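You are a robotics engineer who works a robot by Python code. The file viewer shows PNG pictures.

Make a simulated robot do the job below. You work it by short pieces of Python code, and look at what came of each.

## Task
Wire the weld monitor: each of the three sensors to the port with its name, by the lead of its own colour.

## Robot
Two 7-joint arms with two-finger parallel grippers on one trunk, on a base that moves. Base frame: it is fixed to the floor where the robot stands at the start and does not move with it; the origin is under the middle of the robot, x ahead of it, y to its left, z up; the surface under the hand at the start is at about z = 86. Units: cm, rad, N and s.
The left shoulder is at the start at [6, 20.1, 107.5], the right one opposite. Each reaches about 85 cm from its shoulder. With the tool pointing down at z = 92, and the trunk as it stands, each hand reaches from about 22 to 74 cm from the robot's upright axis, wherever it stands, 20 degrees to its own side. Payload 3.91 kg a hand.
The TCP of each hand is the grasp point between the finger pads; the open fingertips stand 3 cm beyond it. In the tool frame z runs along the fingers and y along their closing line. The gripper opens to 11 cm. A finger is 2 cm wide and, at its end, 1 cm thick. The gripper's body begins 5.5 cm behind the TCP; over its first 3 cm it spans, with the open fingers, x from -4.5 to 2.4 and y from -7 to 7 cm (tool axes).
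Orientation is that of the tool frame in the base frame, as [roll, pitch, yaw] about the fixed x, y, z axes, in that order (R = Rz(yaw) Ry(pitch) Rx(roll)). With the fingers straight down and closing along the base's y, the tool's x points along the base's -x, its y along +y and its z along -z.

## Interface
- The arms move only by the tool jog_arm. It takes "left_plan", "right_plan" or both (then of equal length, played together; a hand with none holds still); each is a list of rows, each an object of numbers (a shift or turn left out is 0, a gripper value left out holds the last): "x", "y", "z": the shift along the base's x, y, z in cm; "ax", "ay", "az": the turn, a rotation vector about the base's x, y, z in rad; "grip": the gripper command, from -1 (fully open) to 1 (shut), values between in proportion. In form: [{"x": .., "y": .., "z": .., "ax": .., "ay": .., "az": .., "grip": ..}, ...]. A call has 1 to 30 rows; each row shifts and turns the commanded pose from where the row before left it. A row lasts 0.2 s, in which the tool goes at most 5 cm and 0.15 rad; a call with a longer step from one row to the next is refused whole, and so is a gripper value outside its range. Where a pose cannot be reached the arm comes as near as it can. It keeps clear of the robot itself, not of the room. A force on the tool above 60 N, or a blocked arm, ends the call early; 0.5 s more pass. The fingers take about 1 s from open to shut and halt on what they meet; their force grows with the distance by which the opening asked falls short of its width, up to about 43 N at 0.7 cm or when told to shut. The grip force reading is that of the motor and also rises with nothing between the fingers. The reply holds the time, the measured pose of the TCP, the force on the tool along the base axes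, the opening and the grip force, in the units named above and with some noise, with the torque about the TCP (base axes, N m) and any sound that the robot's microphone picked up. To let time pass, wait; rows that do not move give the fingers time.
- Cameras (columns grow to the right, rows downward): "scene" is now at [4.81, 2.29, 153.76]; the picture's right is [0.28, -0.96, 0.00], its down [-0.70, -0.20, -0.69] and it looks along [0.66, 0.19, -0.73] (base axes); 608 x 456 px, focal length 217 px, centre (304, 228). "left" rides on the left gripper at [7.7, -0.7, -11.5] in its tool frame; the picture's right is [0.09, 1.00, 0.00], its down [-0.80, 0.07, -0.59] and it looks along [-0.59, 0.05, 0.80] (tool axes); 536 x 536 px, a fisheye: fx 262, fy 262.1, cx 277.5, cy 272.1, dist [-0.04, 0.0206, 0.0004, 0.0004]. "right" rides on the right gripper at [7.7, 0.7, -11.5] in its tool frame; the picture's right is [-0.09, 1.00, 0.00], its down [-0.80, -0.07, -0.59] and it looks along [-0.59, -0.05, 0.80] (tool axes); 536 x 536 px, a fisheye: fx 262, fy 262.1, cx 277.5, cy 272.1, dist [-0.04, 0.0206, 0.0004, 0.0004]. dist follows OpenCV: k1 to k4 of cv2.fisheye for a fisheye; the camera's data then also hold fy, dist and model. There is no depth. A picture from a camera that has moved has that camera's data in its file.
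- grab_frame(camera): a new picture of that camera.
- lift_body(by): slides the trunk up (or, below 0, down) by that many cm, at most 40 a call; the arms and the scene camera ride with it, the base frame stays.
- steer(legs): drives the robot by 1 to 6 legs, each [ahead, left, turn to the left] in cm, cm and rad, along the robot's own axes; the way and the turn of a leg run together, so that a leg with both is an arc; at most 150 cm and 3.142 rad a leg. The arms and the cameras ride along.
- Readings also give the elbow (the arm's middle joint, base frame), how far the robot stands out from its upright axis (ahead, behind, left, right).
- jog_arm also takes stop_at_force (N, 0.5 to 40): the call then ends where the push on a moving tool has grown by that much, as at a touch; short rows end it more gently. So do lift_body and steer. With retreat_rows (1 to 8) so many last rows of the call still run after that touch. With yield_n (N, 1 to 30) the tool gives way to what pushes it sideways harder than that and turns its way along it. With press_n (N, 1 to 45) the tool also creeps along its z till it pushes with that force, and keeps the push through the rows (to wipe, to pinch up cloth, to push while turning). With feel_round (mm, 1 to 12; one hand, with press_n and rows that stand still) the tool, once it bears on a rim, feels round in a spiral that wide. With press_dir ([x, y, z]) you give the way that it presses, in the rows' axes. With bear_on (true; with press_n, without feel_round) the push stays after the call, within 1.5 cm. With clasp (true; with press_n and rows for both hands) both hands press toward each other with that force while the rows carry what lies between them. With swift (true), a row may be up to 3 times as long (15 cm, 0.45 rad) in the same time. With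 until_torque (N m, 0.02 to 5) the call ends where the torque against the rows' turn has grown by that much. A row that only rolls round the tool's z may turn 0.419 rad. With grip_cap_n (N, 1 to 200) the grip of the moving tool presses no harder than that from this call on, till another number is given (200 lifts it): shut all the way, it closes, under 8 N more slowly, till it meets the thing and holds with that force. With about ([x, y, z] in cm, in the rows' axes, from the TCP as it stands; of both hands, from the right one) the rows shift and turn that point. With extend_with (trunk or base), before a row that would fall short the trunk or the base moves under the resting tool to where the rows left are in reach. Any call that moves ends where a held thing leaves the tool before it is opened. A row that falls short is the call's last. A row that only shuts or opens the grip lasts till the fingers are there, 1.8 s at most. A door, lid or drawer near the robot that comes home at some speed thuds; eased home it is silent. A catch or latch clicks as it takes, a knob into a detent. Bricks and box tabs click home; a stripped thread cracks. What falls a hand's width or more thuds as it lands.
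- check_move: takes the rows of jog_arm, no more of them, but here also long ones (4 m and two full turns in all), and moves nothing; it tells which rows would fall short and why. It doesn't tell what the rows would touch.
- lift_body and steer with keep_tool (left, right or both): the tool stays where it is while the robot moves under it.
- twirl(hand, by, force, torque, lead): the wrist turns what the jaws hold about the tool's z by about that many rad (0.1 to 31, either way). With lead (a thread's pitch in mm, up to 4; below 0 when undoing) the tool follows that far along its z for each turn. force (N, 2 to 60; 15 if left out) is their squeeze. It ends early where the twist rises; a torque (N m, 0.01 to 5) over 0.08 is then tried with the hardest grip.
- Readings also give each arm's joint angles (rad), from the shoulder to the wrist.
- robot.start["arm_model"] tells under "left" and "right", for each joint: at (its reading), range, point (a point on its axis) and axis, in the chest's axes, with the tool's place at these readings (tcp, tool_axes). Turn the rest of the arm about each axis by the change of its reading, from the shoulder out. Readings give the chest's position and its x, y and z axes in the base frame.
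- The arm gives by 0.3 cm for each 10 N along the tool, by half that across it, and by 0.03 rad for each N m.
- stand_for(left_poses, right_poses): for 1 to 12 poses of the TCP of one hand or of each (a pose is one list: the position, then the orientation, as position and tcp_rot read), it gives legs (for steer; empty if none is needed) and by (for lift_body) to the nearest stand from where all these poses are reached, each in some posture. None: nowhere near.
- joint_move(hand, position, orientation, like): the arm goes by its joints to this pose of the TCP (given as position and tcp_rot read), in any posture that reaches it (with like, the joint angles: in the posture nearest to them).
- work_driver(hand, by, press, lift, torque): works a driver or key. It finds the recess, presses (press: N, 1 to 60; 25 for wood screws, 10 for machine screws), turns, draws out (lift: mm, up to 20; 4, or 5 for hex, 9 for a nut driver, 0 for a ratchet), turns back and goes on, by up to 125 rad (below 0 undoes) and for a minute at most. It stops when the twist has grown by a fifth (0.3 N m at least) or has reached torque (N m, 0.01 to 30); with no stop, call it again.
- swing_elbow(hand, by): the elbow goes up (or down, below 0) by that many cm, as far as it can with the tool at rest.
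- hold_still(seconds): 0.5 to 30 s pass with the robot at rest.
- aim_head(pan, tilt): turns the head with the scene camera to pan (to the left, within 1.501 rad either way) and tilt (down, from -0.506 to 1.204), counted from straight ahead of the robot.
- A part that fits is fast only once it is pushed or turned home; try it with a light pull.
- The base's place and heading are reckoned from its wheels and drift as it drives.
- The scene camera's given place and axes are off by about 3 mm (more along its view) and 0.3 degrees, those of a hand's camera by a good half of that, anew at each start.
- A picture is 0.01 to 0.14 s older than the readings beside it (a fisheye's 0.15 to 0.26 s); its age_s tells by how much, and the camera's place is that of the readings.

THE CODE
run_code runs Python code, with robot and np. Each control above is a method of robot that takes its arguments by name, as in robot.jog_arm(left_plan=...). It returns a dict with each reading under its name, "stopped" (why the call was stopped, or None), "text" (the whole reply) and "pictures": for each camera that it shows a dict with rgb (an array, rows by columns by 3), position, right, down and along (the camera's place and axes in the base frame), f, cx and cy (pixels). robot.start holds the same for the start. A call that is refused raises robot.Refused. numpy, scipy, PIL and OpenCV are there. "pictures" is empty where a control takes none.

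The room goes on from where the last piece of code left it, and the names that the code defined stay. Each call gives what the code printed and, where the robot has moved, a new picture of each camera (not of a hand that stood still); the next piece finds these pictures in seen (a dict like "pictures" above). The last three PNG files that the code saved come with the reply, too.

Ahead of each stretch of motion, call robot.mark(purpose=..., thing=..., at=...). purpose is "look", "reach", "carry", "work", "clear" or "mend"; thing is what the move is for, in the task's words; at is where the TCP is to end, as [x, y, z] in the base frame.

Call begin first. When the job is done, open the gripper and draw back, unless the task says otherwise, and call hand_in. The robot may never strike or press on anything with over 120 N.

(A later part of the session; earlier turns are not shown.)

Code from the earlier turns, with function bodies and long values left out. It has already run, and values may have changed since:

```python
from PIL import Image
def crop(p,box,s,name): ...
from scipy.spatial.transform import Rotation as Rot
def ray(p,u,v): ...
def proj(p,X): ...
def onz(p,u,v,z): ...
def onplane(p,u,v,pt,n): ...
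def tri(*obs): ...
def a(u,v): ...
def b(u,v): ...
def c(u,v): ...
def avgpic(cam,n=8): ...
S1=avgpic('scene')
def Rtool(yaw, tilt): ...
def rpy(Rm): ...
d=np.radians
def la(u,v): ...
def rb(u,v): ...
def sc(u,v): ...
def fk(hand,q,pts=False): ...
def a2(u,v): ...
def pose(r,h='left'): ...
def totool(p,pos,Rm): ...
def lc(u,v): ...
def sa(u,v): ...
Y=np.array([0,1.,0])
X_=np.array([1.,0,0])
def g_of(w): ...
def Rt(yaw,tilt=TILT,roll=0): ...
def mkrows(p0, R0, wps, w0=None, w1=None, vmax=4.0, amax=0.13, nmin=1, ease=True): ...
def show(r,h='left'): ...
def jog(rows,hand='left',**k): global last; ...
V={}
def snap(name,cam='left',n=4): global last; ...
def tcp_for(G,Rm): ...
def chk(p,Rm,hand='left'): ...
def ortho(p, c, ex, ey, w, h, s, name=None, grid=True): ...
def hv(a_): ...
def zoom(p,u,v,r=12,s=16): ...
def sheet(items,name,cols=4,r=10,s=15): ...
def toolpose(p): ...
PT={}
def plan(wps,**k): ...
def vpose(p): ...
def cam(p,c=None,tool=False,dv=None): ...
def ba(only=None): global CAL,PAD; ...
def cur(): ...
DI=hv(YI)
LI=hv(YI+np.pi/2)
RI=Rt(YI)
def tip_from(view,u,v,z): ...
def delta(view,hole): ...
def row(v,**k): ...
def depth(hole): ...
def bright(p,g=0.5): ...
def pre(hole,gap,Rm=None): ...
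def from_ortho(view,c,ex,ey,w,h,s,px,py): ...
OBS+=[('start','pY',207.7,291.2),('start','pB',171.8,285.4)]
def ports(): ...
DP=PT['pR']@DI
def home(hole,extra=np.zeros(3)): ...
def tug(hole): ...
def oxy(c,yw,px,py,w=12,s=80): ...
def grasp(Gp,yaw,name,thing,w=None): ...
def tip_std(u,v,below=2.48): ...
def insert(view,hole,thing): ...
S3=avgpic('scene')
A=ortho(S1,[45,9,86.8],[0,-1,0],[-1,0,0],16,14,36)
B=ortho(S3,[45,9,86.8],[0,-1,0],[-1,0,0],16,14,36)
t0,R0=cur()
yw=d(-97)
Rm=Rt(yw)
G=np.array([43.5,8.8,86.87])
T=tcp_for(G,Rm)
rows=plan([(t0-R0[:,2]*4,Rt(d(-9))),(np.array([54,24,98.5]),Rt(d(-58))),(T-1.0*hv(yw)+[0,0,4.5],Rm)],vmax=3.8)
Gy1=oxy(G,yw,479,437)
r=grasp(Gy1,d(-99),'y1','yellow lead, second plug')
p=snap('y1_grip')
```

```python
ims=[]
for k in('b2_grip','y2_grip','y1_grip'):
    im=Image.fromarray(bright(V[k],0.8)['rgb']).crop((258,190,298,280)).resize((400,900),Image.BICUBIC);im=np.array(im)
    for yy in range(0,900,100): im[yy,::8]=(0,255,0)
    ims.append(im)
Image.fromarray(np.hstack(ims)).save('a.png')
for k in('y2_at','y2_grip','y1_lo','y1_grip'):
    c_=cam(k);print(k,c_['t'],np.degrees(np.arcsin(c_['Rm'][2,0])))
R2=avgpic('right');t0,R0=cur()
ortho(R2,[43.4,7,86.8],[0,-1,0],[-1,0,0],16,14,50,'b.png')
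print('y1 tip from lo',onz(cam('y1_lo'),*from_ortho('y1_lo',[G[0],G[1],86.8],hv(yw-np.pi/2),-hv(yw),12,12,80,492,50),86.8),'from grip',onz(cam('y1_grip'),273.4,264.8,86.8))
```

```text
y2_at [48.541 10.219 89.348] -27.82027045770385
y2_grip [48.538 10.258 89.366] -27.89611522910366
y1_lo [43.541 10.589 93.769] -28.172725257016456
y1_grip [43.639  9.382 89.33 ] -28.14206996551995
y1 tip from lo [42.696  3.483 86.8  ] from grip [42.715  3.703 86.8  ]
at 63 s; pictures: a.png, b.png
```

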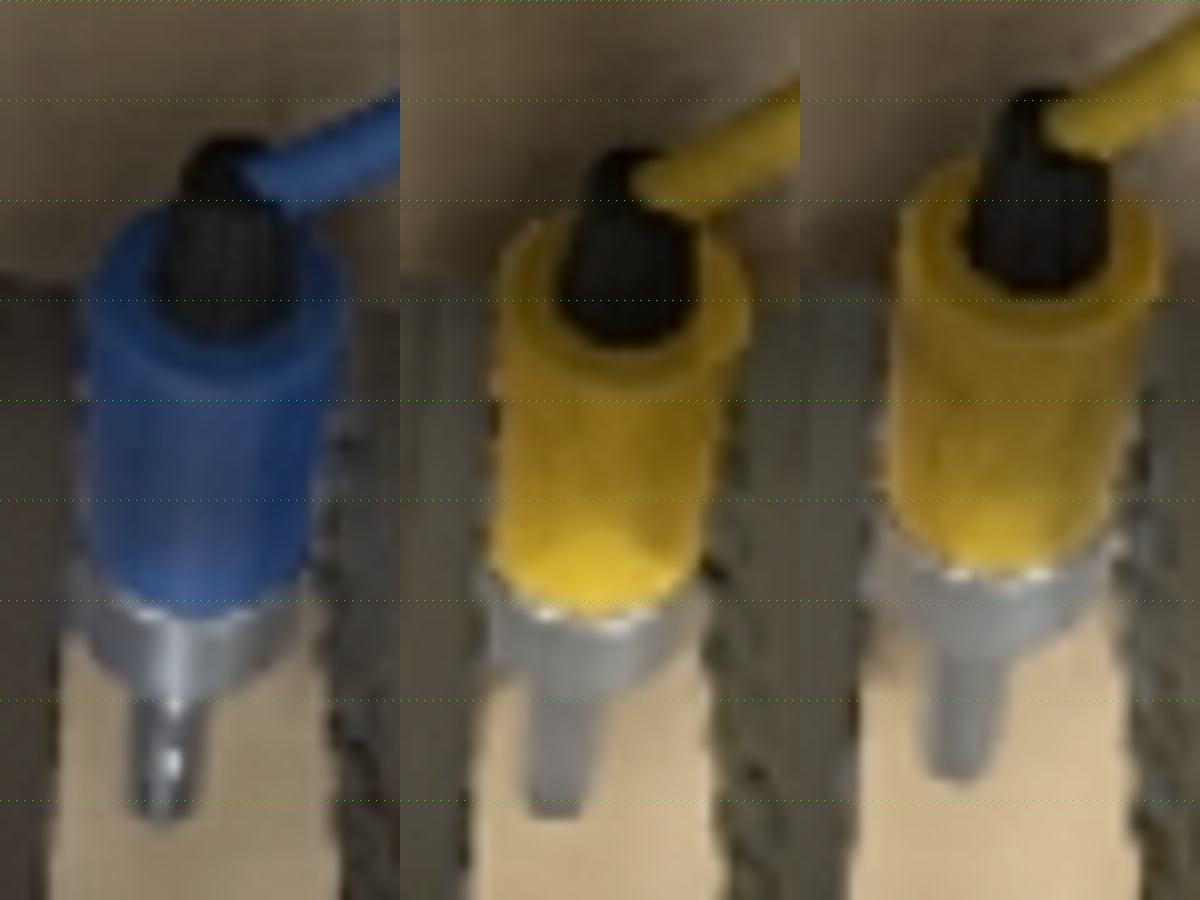

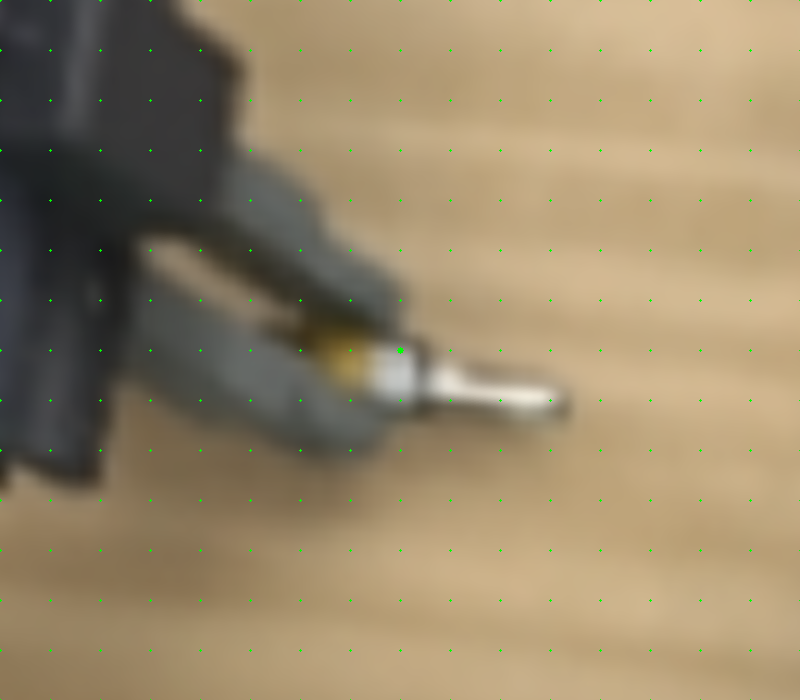

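```python
TIP=tip_std(273.4,264.8,2.54);print(TIP,RI@TIP)
pY=PT['pY']+DI*(DP-PT['pY']@DI);pY[2]=90.97
t0,R0=cur();T=pre(pY,1.3)
rows=plan([(t0+[0.8,0.2,4],Rt(d(-92))),(np.array([52,9,96.5]),Rt(d(-45))),(T-2.5*DI+[0,0,1.5],Rt(d(-9))),(T,RI)],vmax=3.5)
print(len(rows),T,robot.check_move(left_plan=rows)['text'])
robot.mark(purpose='carry',thing='yellow lead plug to the WIRE port',at=[float(v) for v in T])
jog(rows)
p=snap('y1_pre');crop(bright(p,0.7),(230,220,330,305),10,'a.png')
q_=proj(cam('y1_pre'),pY);print(q_,proj(cam('y1_pre'),PT['pR']),proj(cam('y1_pre'),PT['pS']))
sheet([('y1_pre',273.4,264.8),('y1_pre',*q_),('y1_pre',*proj(cam('y1_pre'),PT['pR'])),(bright(p),*proj(cam('y1_pre'),PT['pS']))],'b.png')
```

```text
[-3.875 -0.015  4.937] [ 5.706 -0.615 -2.54 ]
14 [62.336  8.191 93.51 ] every row is in reach
t 66.0 stop: None pos [62.34, 8.2, 93.43] F [0.4, 0.6, 0.3] T [-0.01, -0.02, -0.02] w 1.39 gf 43.3 q [0.297, 1.098, 0.929, 1.48, -1.609, 1.037, 1.005] elb [34.83, 33.35, 119.09]
[271.858 272.799] [335.877 277.222] [208.34  268.323]
at 66 s; pictures: scene, left, a.png, b.png
```

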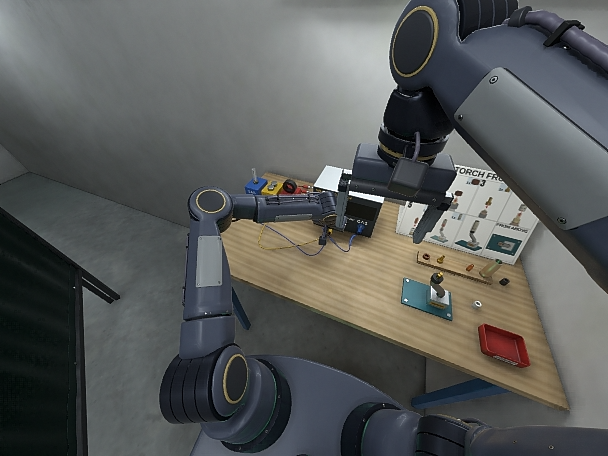

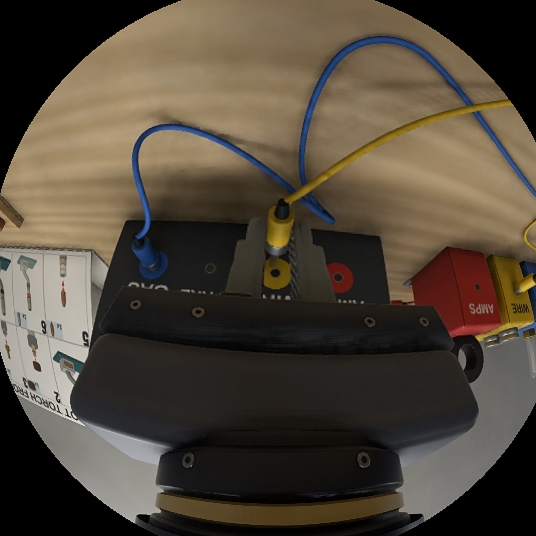

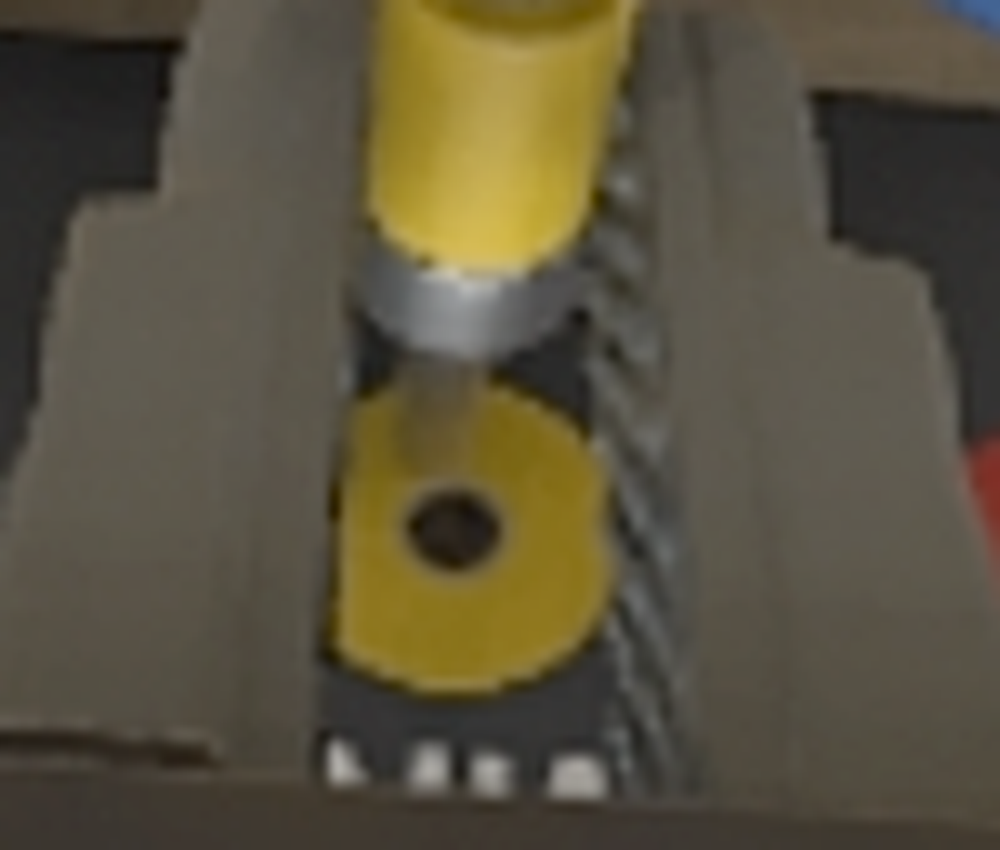

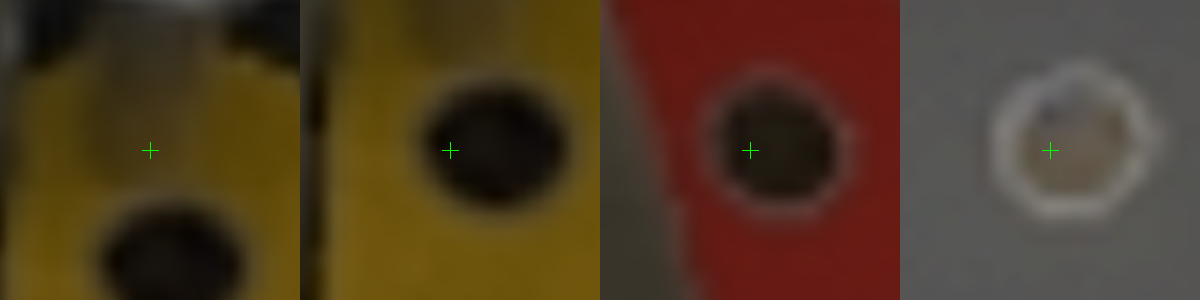

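```python
TIP=tip_std(273.2,264.7,2.54)
OBS+=[('y1_pre','pY',274.9,272.5),('y1_pre','pR',337.7,277.0),('y1_pre','pS',209.8,267.7),('y2_pre','hY',272.5,276.9)]
hole=onplane(cam('y1_pre'),274.9,272.5,(DP+0.15)*DI,DI);print(hole)
ok=insert('y1_pre',hole,'yellow lead plug into the WIRE port')
p=snap('y1_in');crop(bright(p,0.7),(180,140,380,310),5,'a.png')
```

```text
[69.511  7.676 90.852]
ahead 1.42 left 0.23 up -0.03 rot err [-0.001 -0.002 -0.005]
t 67.8 stop: None pos [64.46, 8.15, 93.53] F [-0.4, 0.6, 0.0] T [0.03, 0.0, 0.04] w 1.39 gf 42.5 q [0.276, 1.138, 0.937, 1.381, -1.595, 1.049, 0.932] elb [35.76, 33.28, 117.97]
depth 0.67 left -0.05 up 0.09
depth 0.67 left -0.05 up 0.09
t 70.5 stop: stopped in row 10 (left hand): the force on the tool changed by as much as was asked; the commanded pose now lies on the row's line, as far along as the tool got pos [66.66, 7.86, 93.66] F [-7.3, 1.5, 2.1] T [0.03, 0.16, 0.05] w 1.39 gf 43.3 q [0.236, 1.178, 0.929, 1.248, -1.543, 1.063, 0.834] elb [36.28, 31.15, 117.21]
   heard snap
depth 2.89 left -0.11 up 0.08
t 71.9 stop: None pos [66.71, 7.86, 93.56] F [5.8, -1.7, -0.4] T [-0.03, -0.05, 0.03] w 1.42 gf 43.2 q [0.239, 1.168, 0.92, 1.276, -1.566, 1.044, 0.866] elb [36.23, 31.54, 117.7]
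depth 2.91 left -0.08 up 0.10
at 72 s; pictures: scene, left, a.png
```

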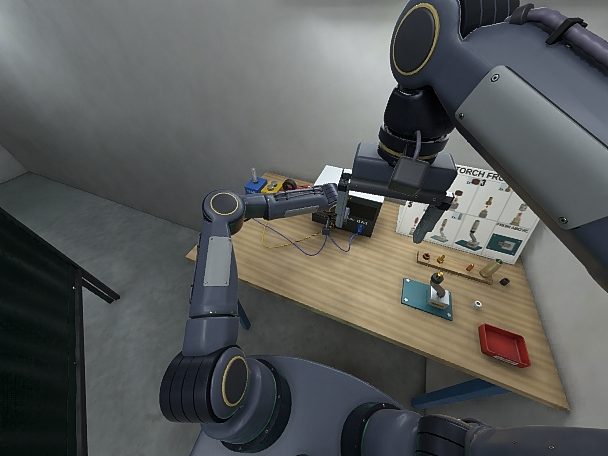

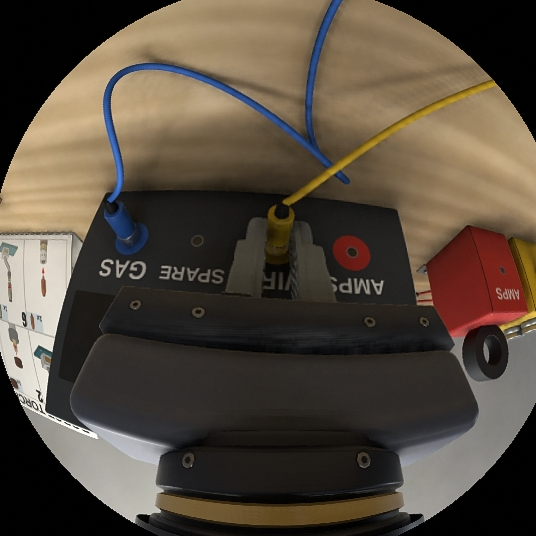

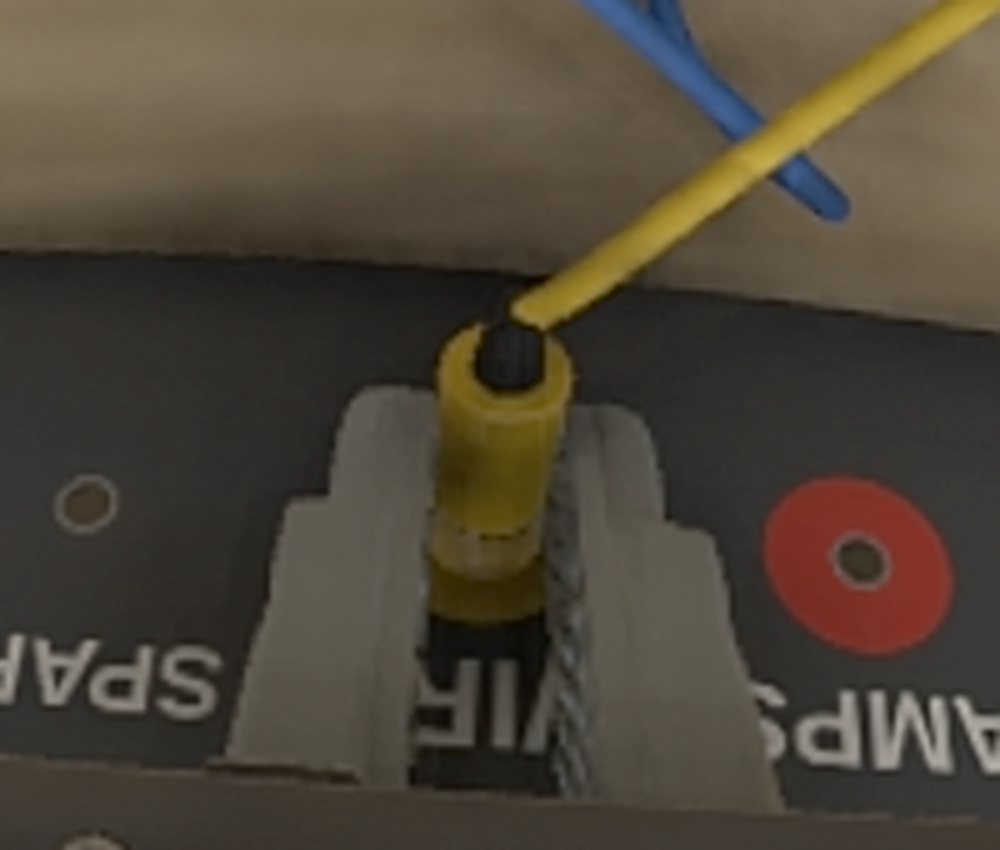

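```python
def persp(p,c,half=12,size=500,name=None):
    o=p['position'];f_=np.array(c)-o;D=np.linalg.norm(f_);f_=f_/D
    ex=np.cross(f_,[0,0,1.]);ex/=np.linalg.norm(ex);ey=np.cross(f_,ex)
    return ortho(p,c,ex,ey,2*half,2*half,size/2/half,name,grid=False)
ims=[persp(bright(cam(k),0.7),[91,28,87],14,400) for k in('b1_hi','y1_pre','y1_in','b2_pre','b2_far')]+[persp(S3,[91,28,87],14,400)]
Image.fromarray(np.vstack([np.hstack(ims[:3]),np.hstack(ims[3:])])).save('a.png')
A=ortho(S3,[91,30,86.8],[0,-1,0],[-1,0,0],30,22,20);B=ortho(bright(cam('b1_hi'),0.7),[91,30,86.8],[0,-1,0],[-1,0,0],30,22,20)
C_=ortho(bright(cam('y1_pre'),0.7),[91,30,86.8],[0,-1,0],[-1,0,0],30,22,20);D_=ortho(bright(cam('y1_in'),0.7),[91,30,86.8],[0,-1,0],[-1,0,0],30,22,20)
Image.fromarray(np.vstack([np.hstack([A,B]),np.hstack([C_,D_])])).save('b.png')
ims=[persp(bright(cam(k),0.6),[8,0,70],30,600) for k in('y2_lo','y1_grip')]
Image.fromarray(np.hstack(ims)).save('c.png')
```

```text
at 72 s; pictures: a.png, b.png, c.png
```

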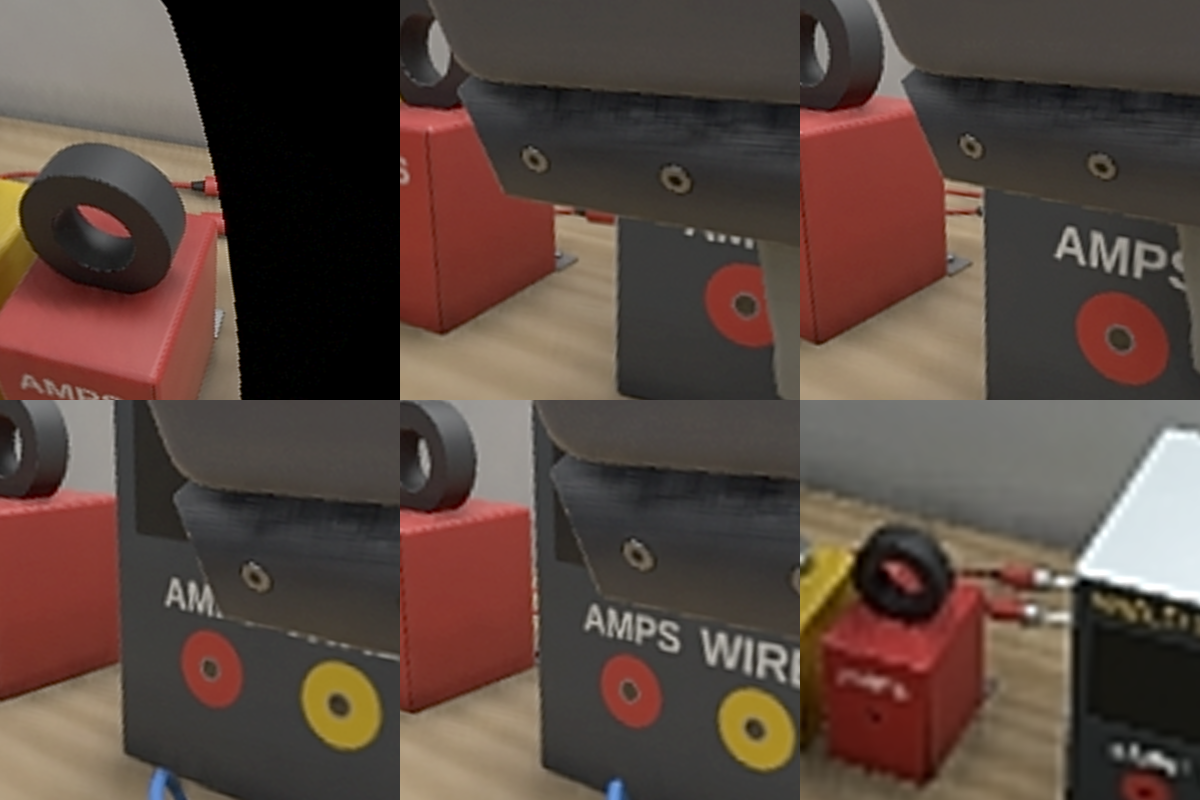

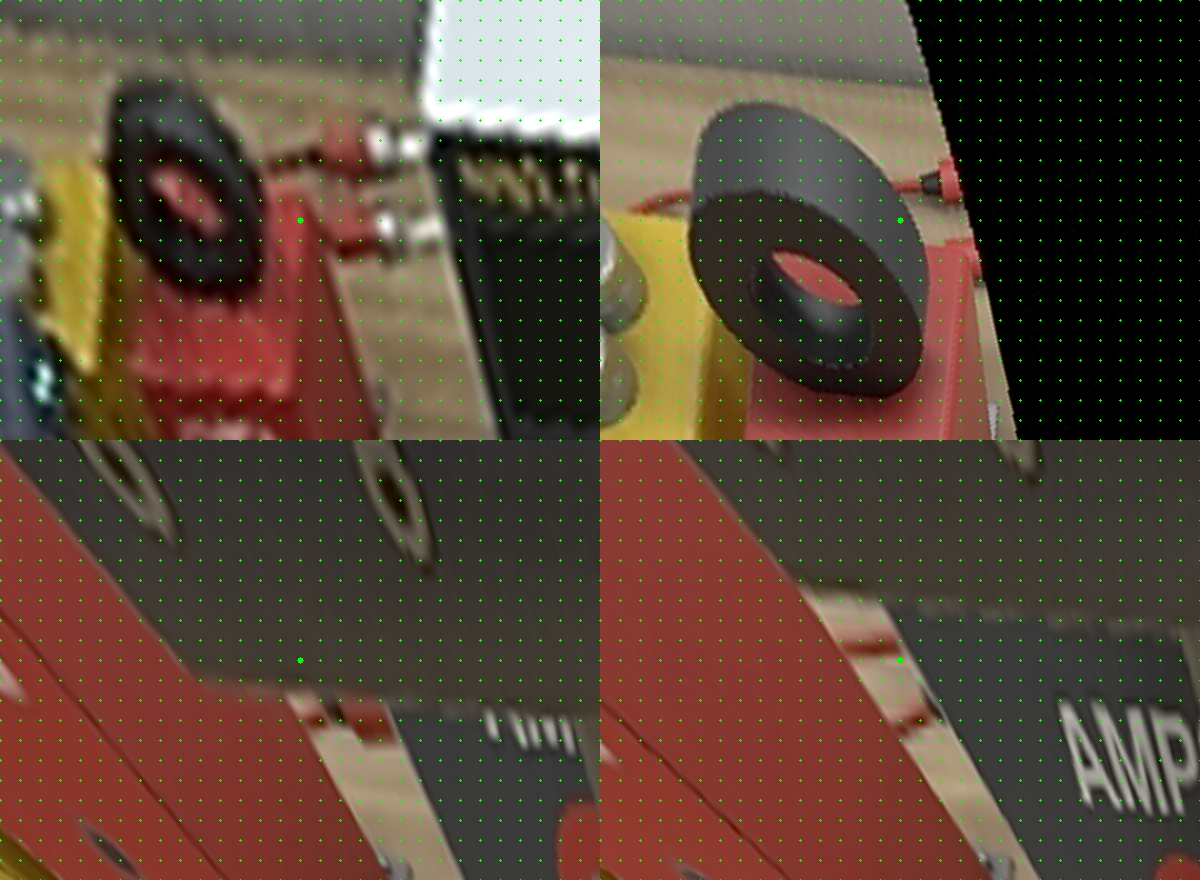

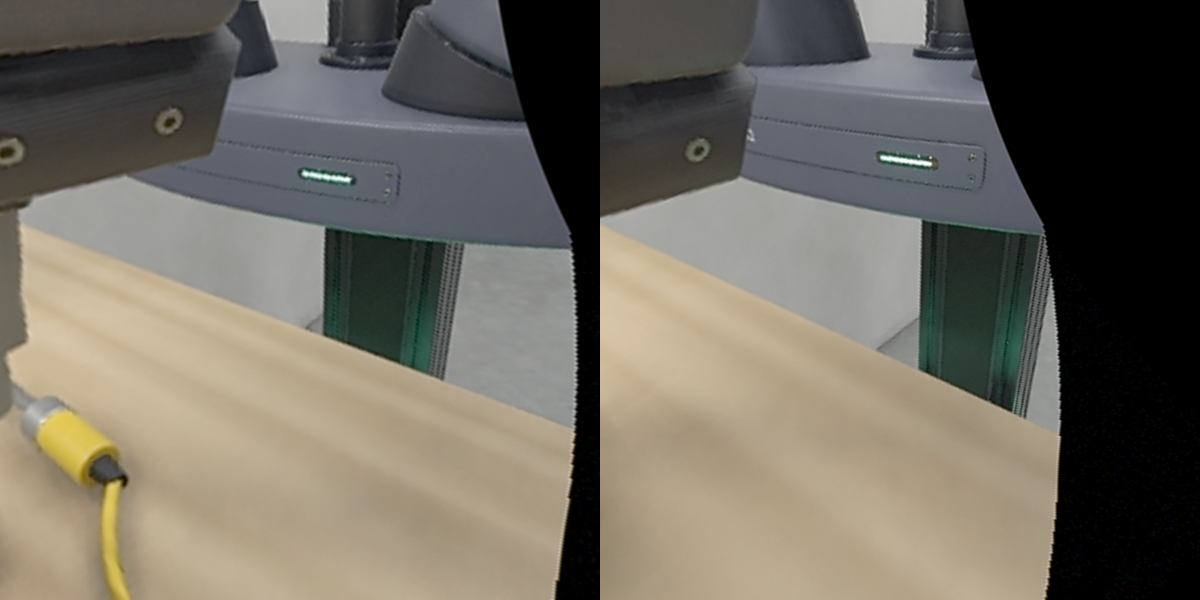

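```python
print('edge',[onz(cam('y1_lo'),u,v,86.1) for u,v in[(112,38),(150,160),(205,284)]],[onz(cam('y2_lo'),u,v,86.1) for u,v in[(43,108),(120,200),(203,283)]])
print('corner',onz(cam('b1_hi'),425,222,86.1),onz(cam('b1_lo'),457,277,86.1),onz(cam('b1_hi'),96,212,86.1))
def pp(k,px,py,c=[8,0,70],half=30,size=600):
    p=cam(k);o=p['position'];f_=np.array(c)-o;f_/=np.linalg.norm(f_);ex=np.cross(f_,[0,0,1.]);ex/=np.linalg.norm(ex);ey=np.cross(f_,ex)
    X=np.array(c)+ex*(px-size/2)*2*half/size+ey*(py-size/2)*2*half/size;return (p,*proj(p,X))
X,r_=tri(pp('y2_lo',387,175),pp('y1_grip',972-600,157));print('screw',X,r_)
print('under screw',onplane(*pp('y2_lo',387,236),X,X_),onplane(*pp('y1_grip',372,227),X,X_),'top',onplane(*pp('y2_lo',387,123),X,X_))
print('column',tri(pp('y2_lo',325,230),pp('y1_grip',322,222)),onplane(*pp('y2_lo',325,300),[0,-5,0],Y),onplane(*pp('y1_grip',321,300),[0,-5,0],Y))
print('monitor top',onplane(cam('y2_pre'),46,397,(DP+.15)*DI,DI),onplane(cam('y2_pre'),91,226,(DP+.15)*DI,DI),onplane(cam('y1_in'),47,413,(DP+.15)*DI,DI))
print('monitor rear top',onz(S3,220+640/6-.5,150+92/6-.5,103.5),onz(S3,220+563/6-.5,150+218/6-.5,103.5))
print('tube top',onplane(cam('b1_hi'),151,281,PT['hB'],LI),'ring top',onplane(cam('b1_hi'),60,130,PT['hR'],LI),onplane(cam('y1_in'),490,380,PT['hR'],LI))
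```

```text
edge [array([34.892, 21.776, 86.1  ]), array([33.773, 12.018, 86.1  ]), array([ 31.345, -11.621,  86.1  ])] [array([35.553, 24.382, 86.1  ]), array([34.064, 12.93 , 86.1  ]), array([31.831, -6.346, 86.1  ])]
corner [38.704 58.415 86.1  ] [39.458 58.091 86.1  ] [100.811  51.636  86.1  ]
screw [26.278 14.056 90.6  ] [0.118 0.118]
under screw [26.278 14.4   87.476] [26.278 14.202 87.568] top [26.278 13.945 93.197]
column (array([16.17 ,  6.398, 82.372]), array([0.221, 0.221])) [-9.166 -5.    59.522] [-6.188 -5.    61.027]
monitor top [ 70.566  17.713 104.932] [70.583 17.881 86.305] [ 67.911  -7.545 104.926]
monitor rear top [ 89.991  16.907 103.5  ] [ 73.385  18.433 103.5  ]
tube top [ 77.806  46.261 102.957] ring top [81.342 28.789 96.398] [ 76.01   29.349 101.257]
at 72 s; pictures: none, as the robot has not moved
```

```python
t0,R0=cur()
robot.mark(purpose='clear',thing='yellow lead plug in the WIRE port',at=[60,16,106])
jog([dict(row(DI*0.15),grip=g_of(3.2))])
jog(plan([(t0-R0[:,2]*4.5,Rt(d(-7))),(np.array([60,16,106.]),Rt(d(-30)))],vmax=3.8))
p=snap('up1')
robot.mark(purpose='reach',thing='red lead, near plug',at=[88.8,27.5,89.3])
last=robot.lift_body(by=6.8);show(last);print(last['chest position'],last['trunk travel left (down, up)'])
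p=snap('up2')
print('under edge',[onplane(cam('y2_lo'),*pp('y2_lo',px,py)[1:],[x_,0,0],X_) for px,py,x_ in[(387,236,17),(250,216,18),(520,245,14.5)]])
```

```text
t 72.5 stop: None pos [66.48, 7.92, 93.6] F [0.0, 0.2, 0.0] T [-0.02, -0.04, -0.01] w 3.18 gf 0.0 q [0.241, 1.166, 0.92, 1.281, -1.566, 1.044, 0.866] elb [36.07, 31.63, 117.5]
t 74.0 stop: None pos [59.97, 16.08, 105.92] F [0.4, 0.6, -0.2] T [-0.01, 0.01, 0.01] w 3.18 gf 0.0 q [0.59, 0.894, 1.257, 1.461, -1.218, 1.141, 0.206] elb [27.77, 41.02, 122.4]
t 75.3 stop: None pos [60.04, 16.11, 112.64] F [0.6, 0.4, -0.1] T [0.01, 0.01, 0.01] w 3.18 gf 0.0 q [0.59, 0.897, 1.264, 1.461, -1.223, 1.15, 0.211] elb [27.78, 41.25, 129.08]
[0.25, 0.02, 114.21] [-58.7, 0.3]
under edge [array([17.   , 11.396, 83.058]), array([18.   ,  0.886, 82.918]), array([14.5  , 19.892, 83.152])]
at 75 s; pictures: scene, right, left
```

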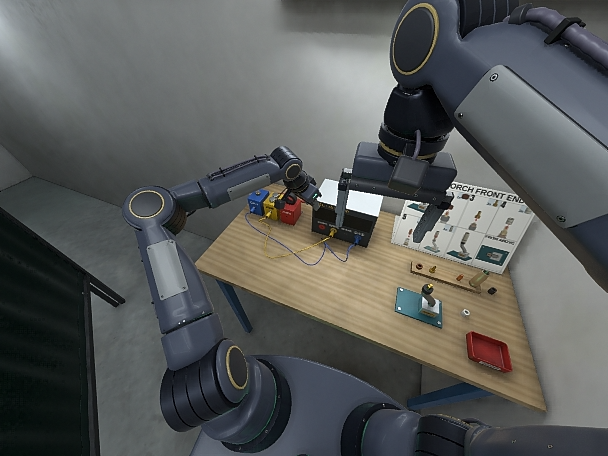

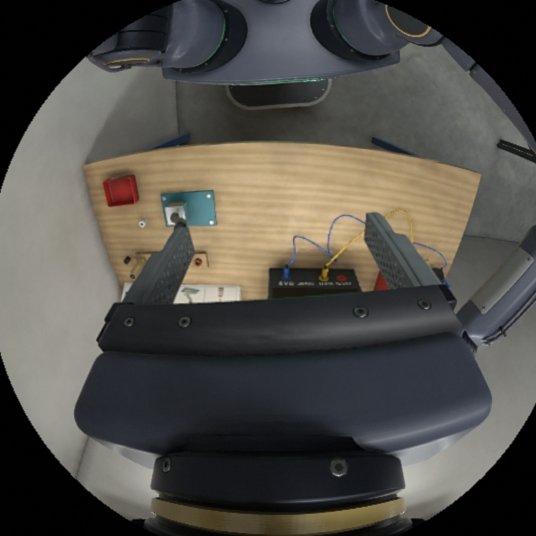

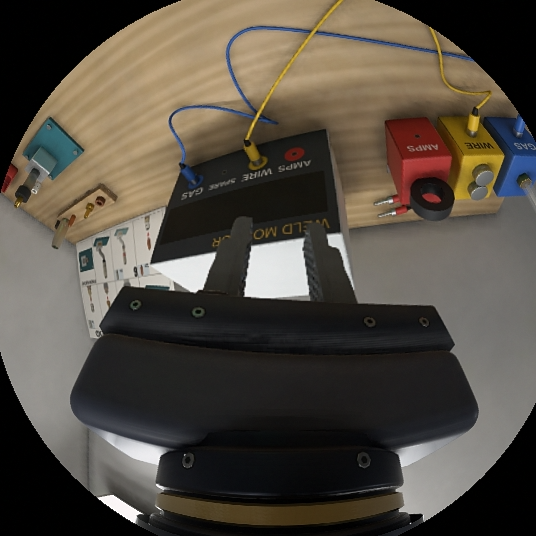

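```python
ortho(bright(cam('up2'),0.8),[91,27,86.8],[0,-1,0],[-1,0,0],20,16,50,'a.png')
x0,y0,h0=last['robot x, y, heading'];th=d(-26)-h0
tgt=np.array([18.6,24.2]);Vm=np.array([[np.sin(th),-(1-np.cos(th))],[1-np.cos(th),np.sin(th)]])/th
al=np.linalg.solve(Vm,tgt-[x0,y0]);print(al,th)
last=robot.steer(legs=[[float(al[0]),float(al[1]),float(th)]]);show(last);print(last['robot x, y, heading'],last['chest position'],last['stands out'])
p=snap('dr1');crop(p,(0,0,536,536),2,'b.png')
```

```text
[12.537 28.008] -0.4557856055185257
t 77.8 stop: None pos [79.04, 12.46, 112.76] F [-0.7, -0.4, 0.6] T [-0.02, -0.03, 0.0] w 3.18 gf 0.1 q [0.59, 0.897, 1.264, 1.459, -1.223, 1.15, 0.211] elb [60.52, 48.6, 128.88]
[17.46, 23.46, -0.441] [17.97, 23.48, 114.26] [63.4, 28.7, 49.2, 29.5]
at 78 s; pictures: scene, right, left, a.png, b.png
```

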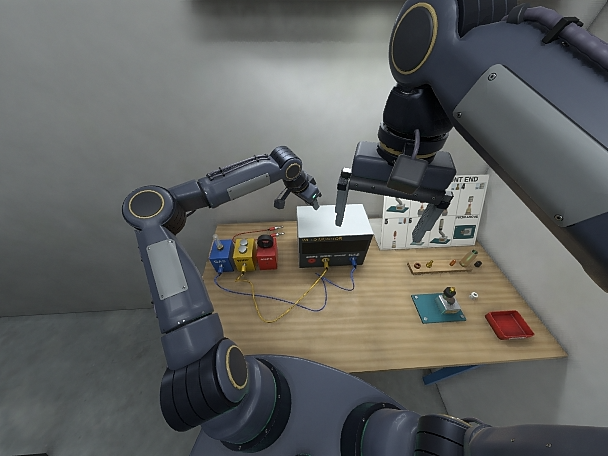

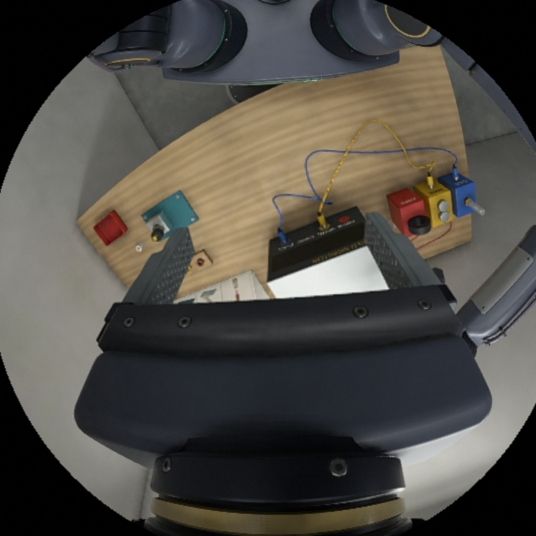

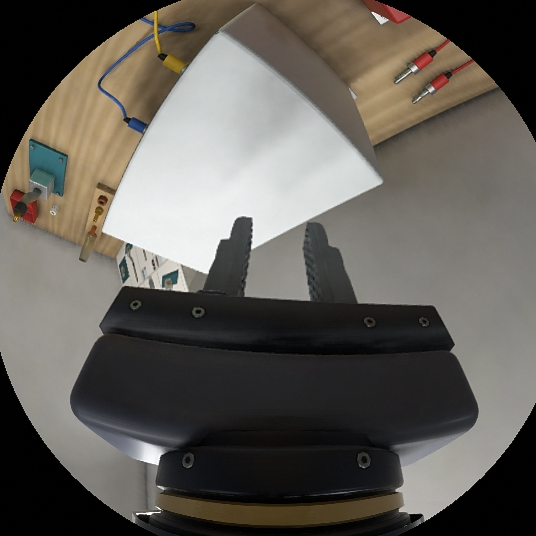

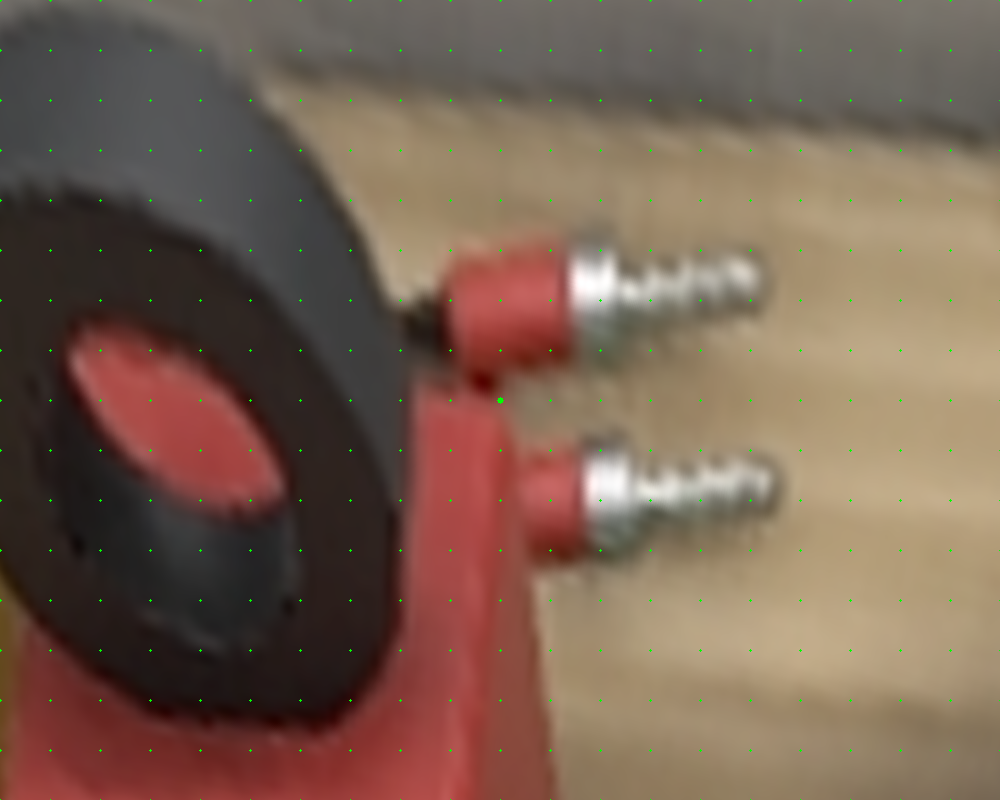

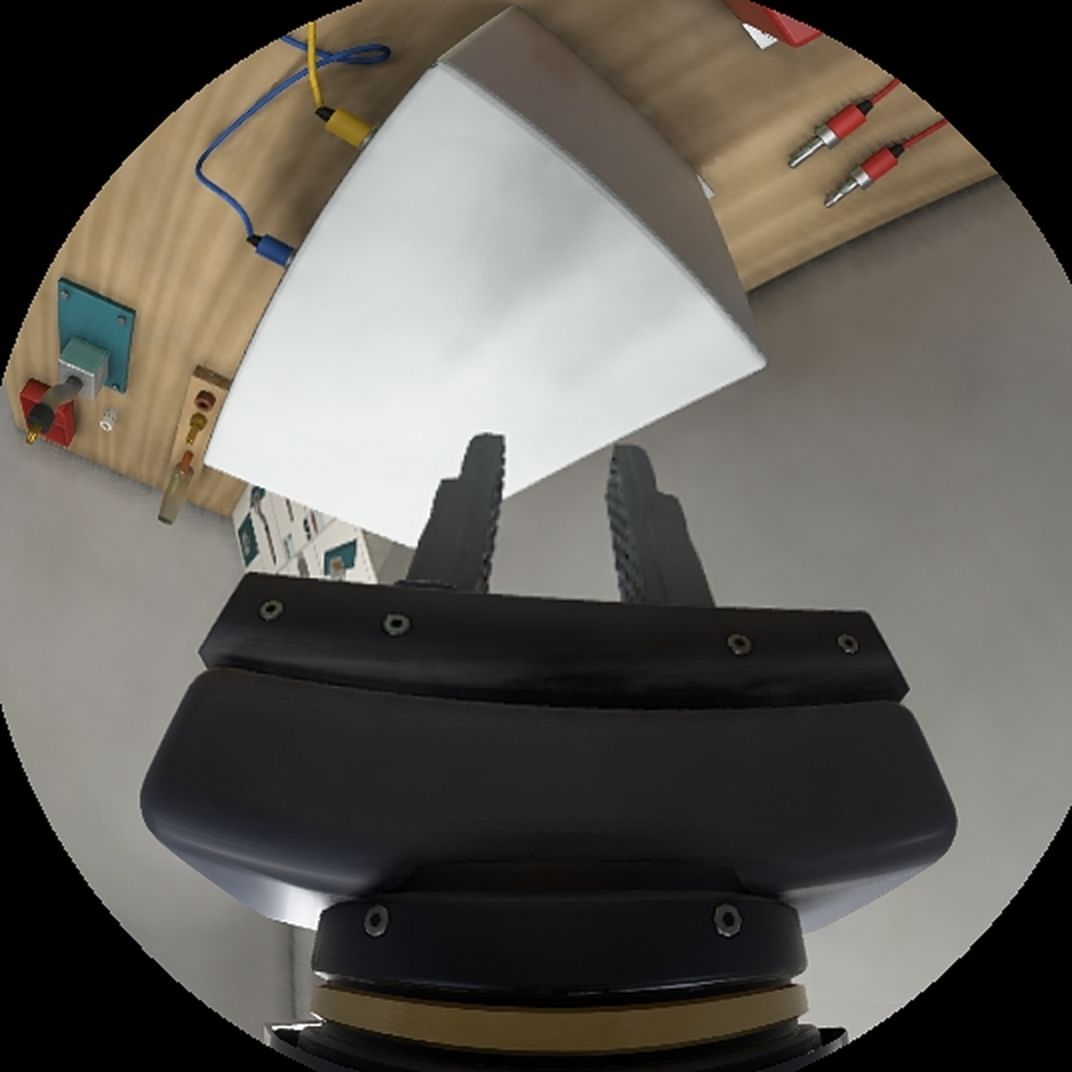

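```python
c_=cam('dr1')
old=np.array([[70.58,17.8,104.93],[67.91,-7.55,104.93],[70.58,17.85,86.1]])
new=np.array([onz(c_,220,31,104.93),onz(c_,102.7,231,104.93),onz(c_,256,3.5,86.1)]);print(new,onz(c_,383,181.5,104.93))
print('heading of front',np.degrees(np.arctan2(*(new[0]-new[1])[[1,0]]))-90,'side',np.degrees(np.arctan2(*(onz(c_,383,181.5,104.93)-new[0])[[1,0]])))
ortho(bright(c_,0.8),[91,27,86.8],[0,-1,0],[-1,0,0],20,16,50,'a.png')
S4=avgpic('scene');crop(S4,(190,200,380,330),6,'b.png')
R4=avgpic('right');ortho(R4,[80,30,86.5],[0,-1,0],[-1,0,0],50,44,20,'c.png',grid=False)
```

```text
[[ 70.549  17.987 104.93 ]
 [ 68.325  -7.38  104.93 ]
 [ 70.432  17.768  86.1  ]] [ 85.896  16.643 104.93 ]
heading of front -5.010177408228799 side -5.007354928502964
at 78 s; pictures: a.png, b.png, c.png
```

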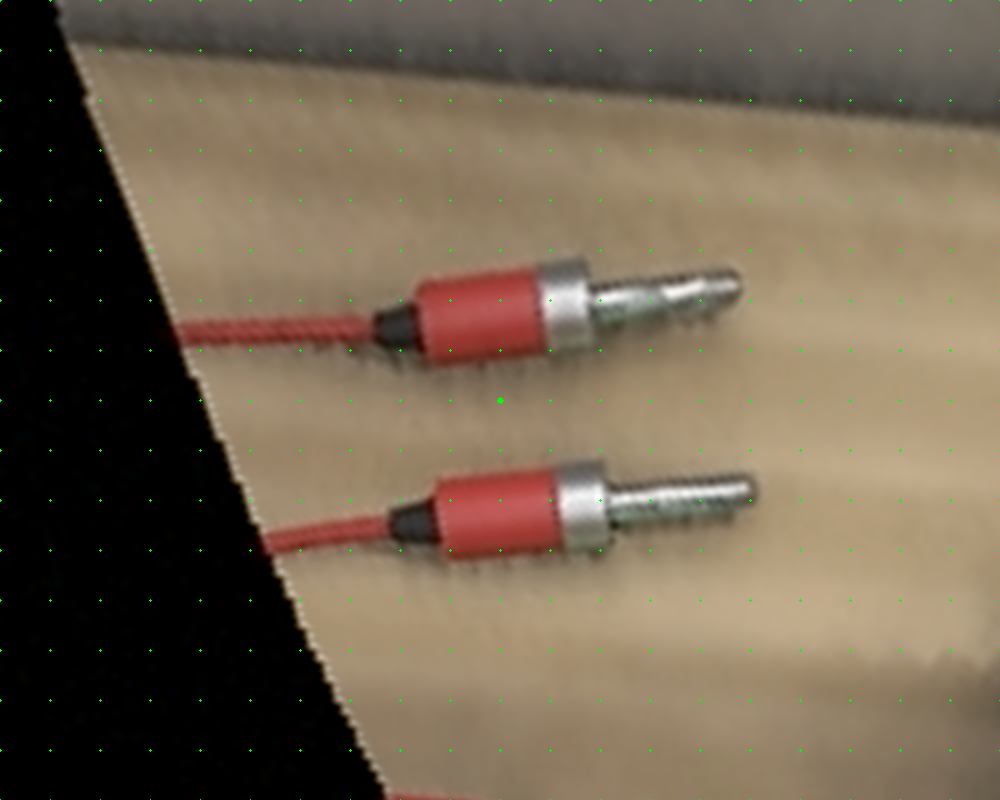

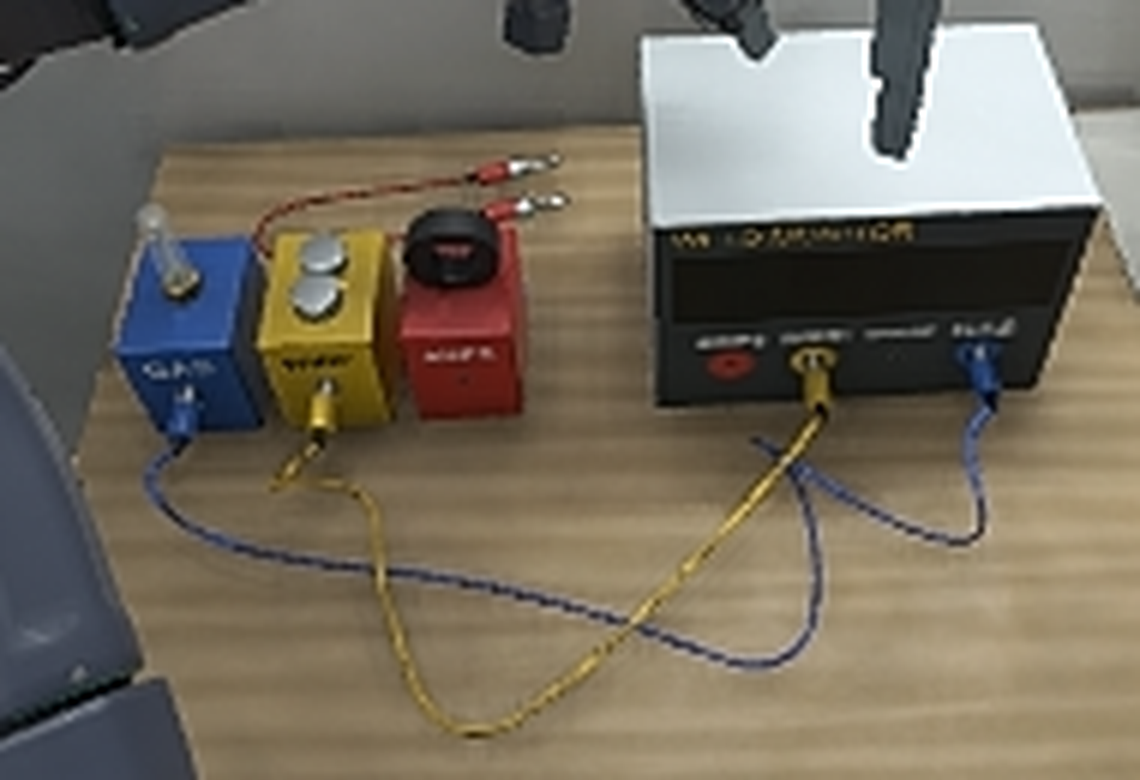

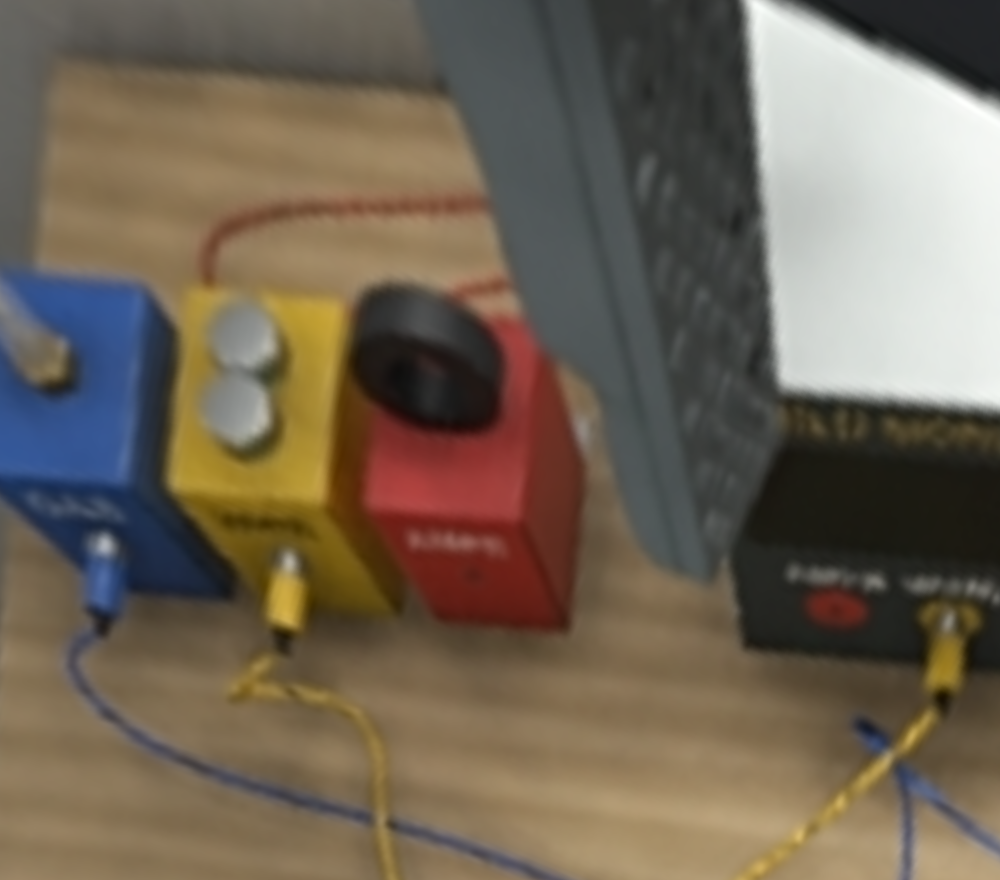

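```python
Rd=Rot.from_euler('z',d(1.0)).as_matrix();c0=np.array([70.58,17.8,0]);sh=np.array([-0.06,0.15,0])
def drift(X): return Rd@(np.array(X)-c0)+c0+sh
s=ba(('pR','hR'))
pR_old=PT['pR']+DI*(DP+0.15-PT['pR']@DI);pR_old[2]=90.93
hR=drift(PT['hR']);pR=drift(pR_old);print(hR,pR)
YI=d(-5);DI=hv(YI);LI=hv(YI+np.pi/2);RI=Rt(YI)
yw=d(-84.7);Rm=Rt(yw);G=np.array([88.74,26.77,86.87]);T=tcp_for(G,Rm)
rows=plan([(np.array([85.5,23.5,111.]),Rt(d(-76))),(np.array([88.3,28.3,102]),Rt(d(-84))),(T-1.0*hv(yw)+[0,0,4.5],Rm)],vmax=3.5)
print(robot.check_move(left_plan=rows)['text'])
chk(tcp_for([92.72,27.08,86.87],Rt(d(-83.7))),Rt(d(-83.7)))
robot.mark(purpose='reach',thing='red lead, near plug',at=[float(v) for v in T])
jog(rows)
p=snap('r1_lo')
ortho(cam('r1_lo'),[G[0],G[1],86.8],hv(yw-np.pi/2),-hv(yw),12,12,80,'b.png');crop(p,(0,0,536,536),2,'a.png')
```

```text
CAL [-0.04  -0.001 -0.094] [ 0.834 -0.32   1.276] sd [0.038 0.032 0.075] pad [0.953 2.863 0.073] cost 73.3 n 85 max 2.5
hR [71.641 29.83  90.97 ] [0.042 0.048 0.064]
pR [69.933 12.868 90.939] [0.084 0.06  0.081]
[71.371 29.996 90.97 ] [70.081 12.996 90.93 ]
every row is in reach
every row is in reach
t 80.4 stop: None pos [88.45, 28.75, 93.63] F [0.4, 0.1, -0.2] T [-0.01, 0.03, -0.02] w 3.18 gf 0.1 q [0.92, 1.299, 1.3, 1.096, -1.155, 1.211, -0.972] elb [61.16, 55.22, 113.54]
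at 80 s; pictures: scene, left, b.png, a.png
```

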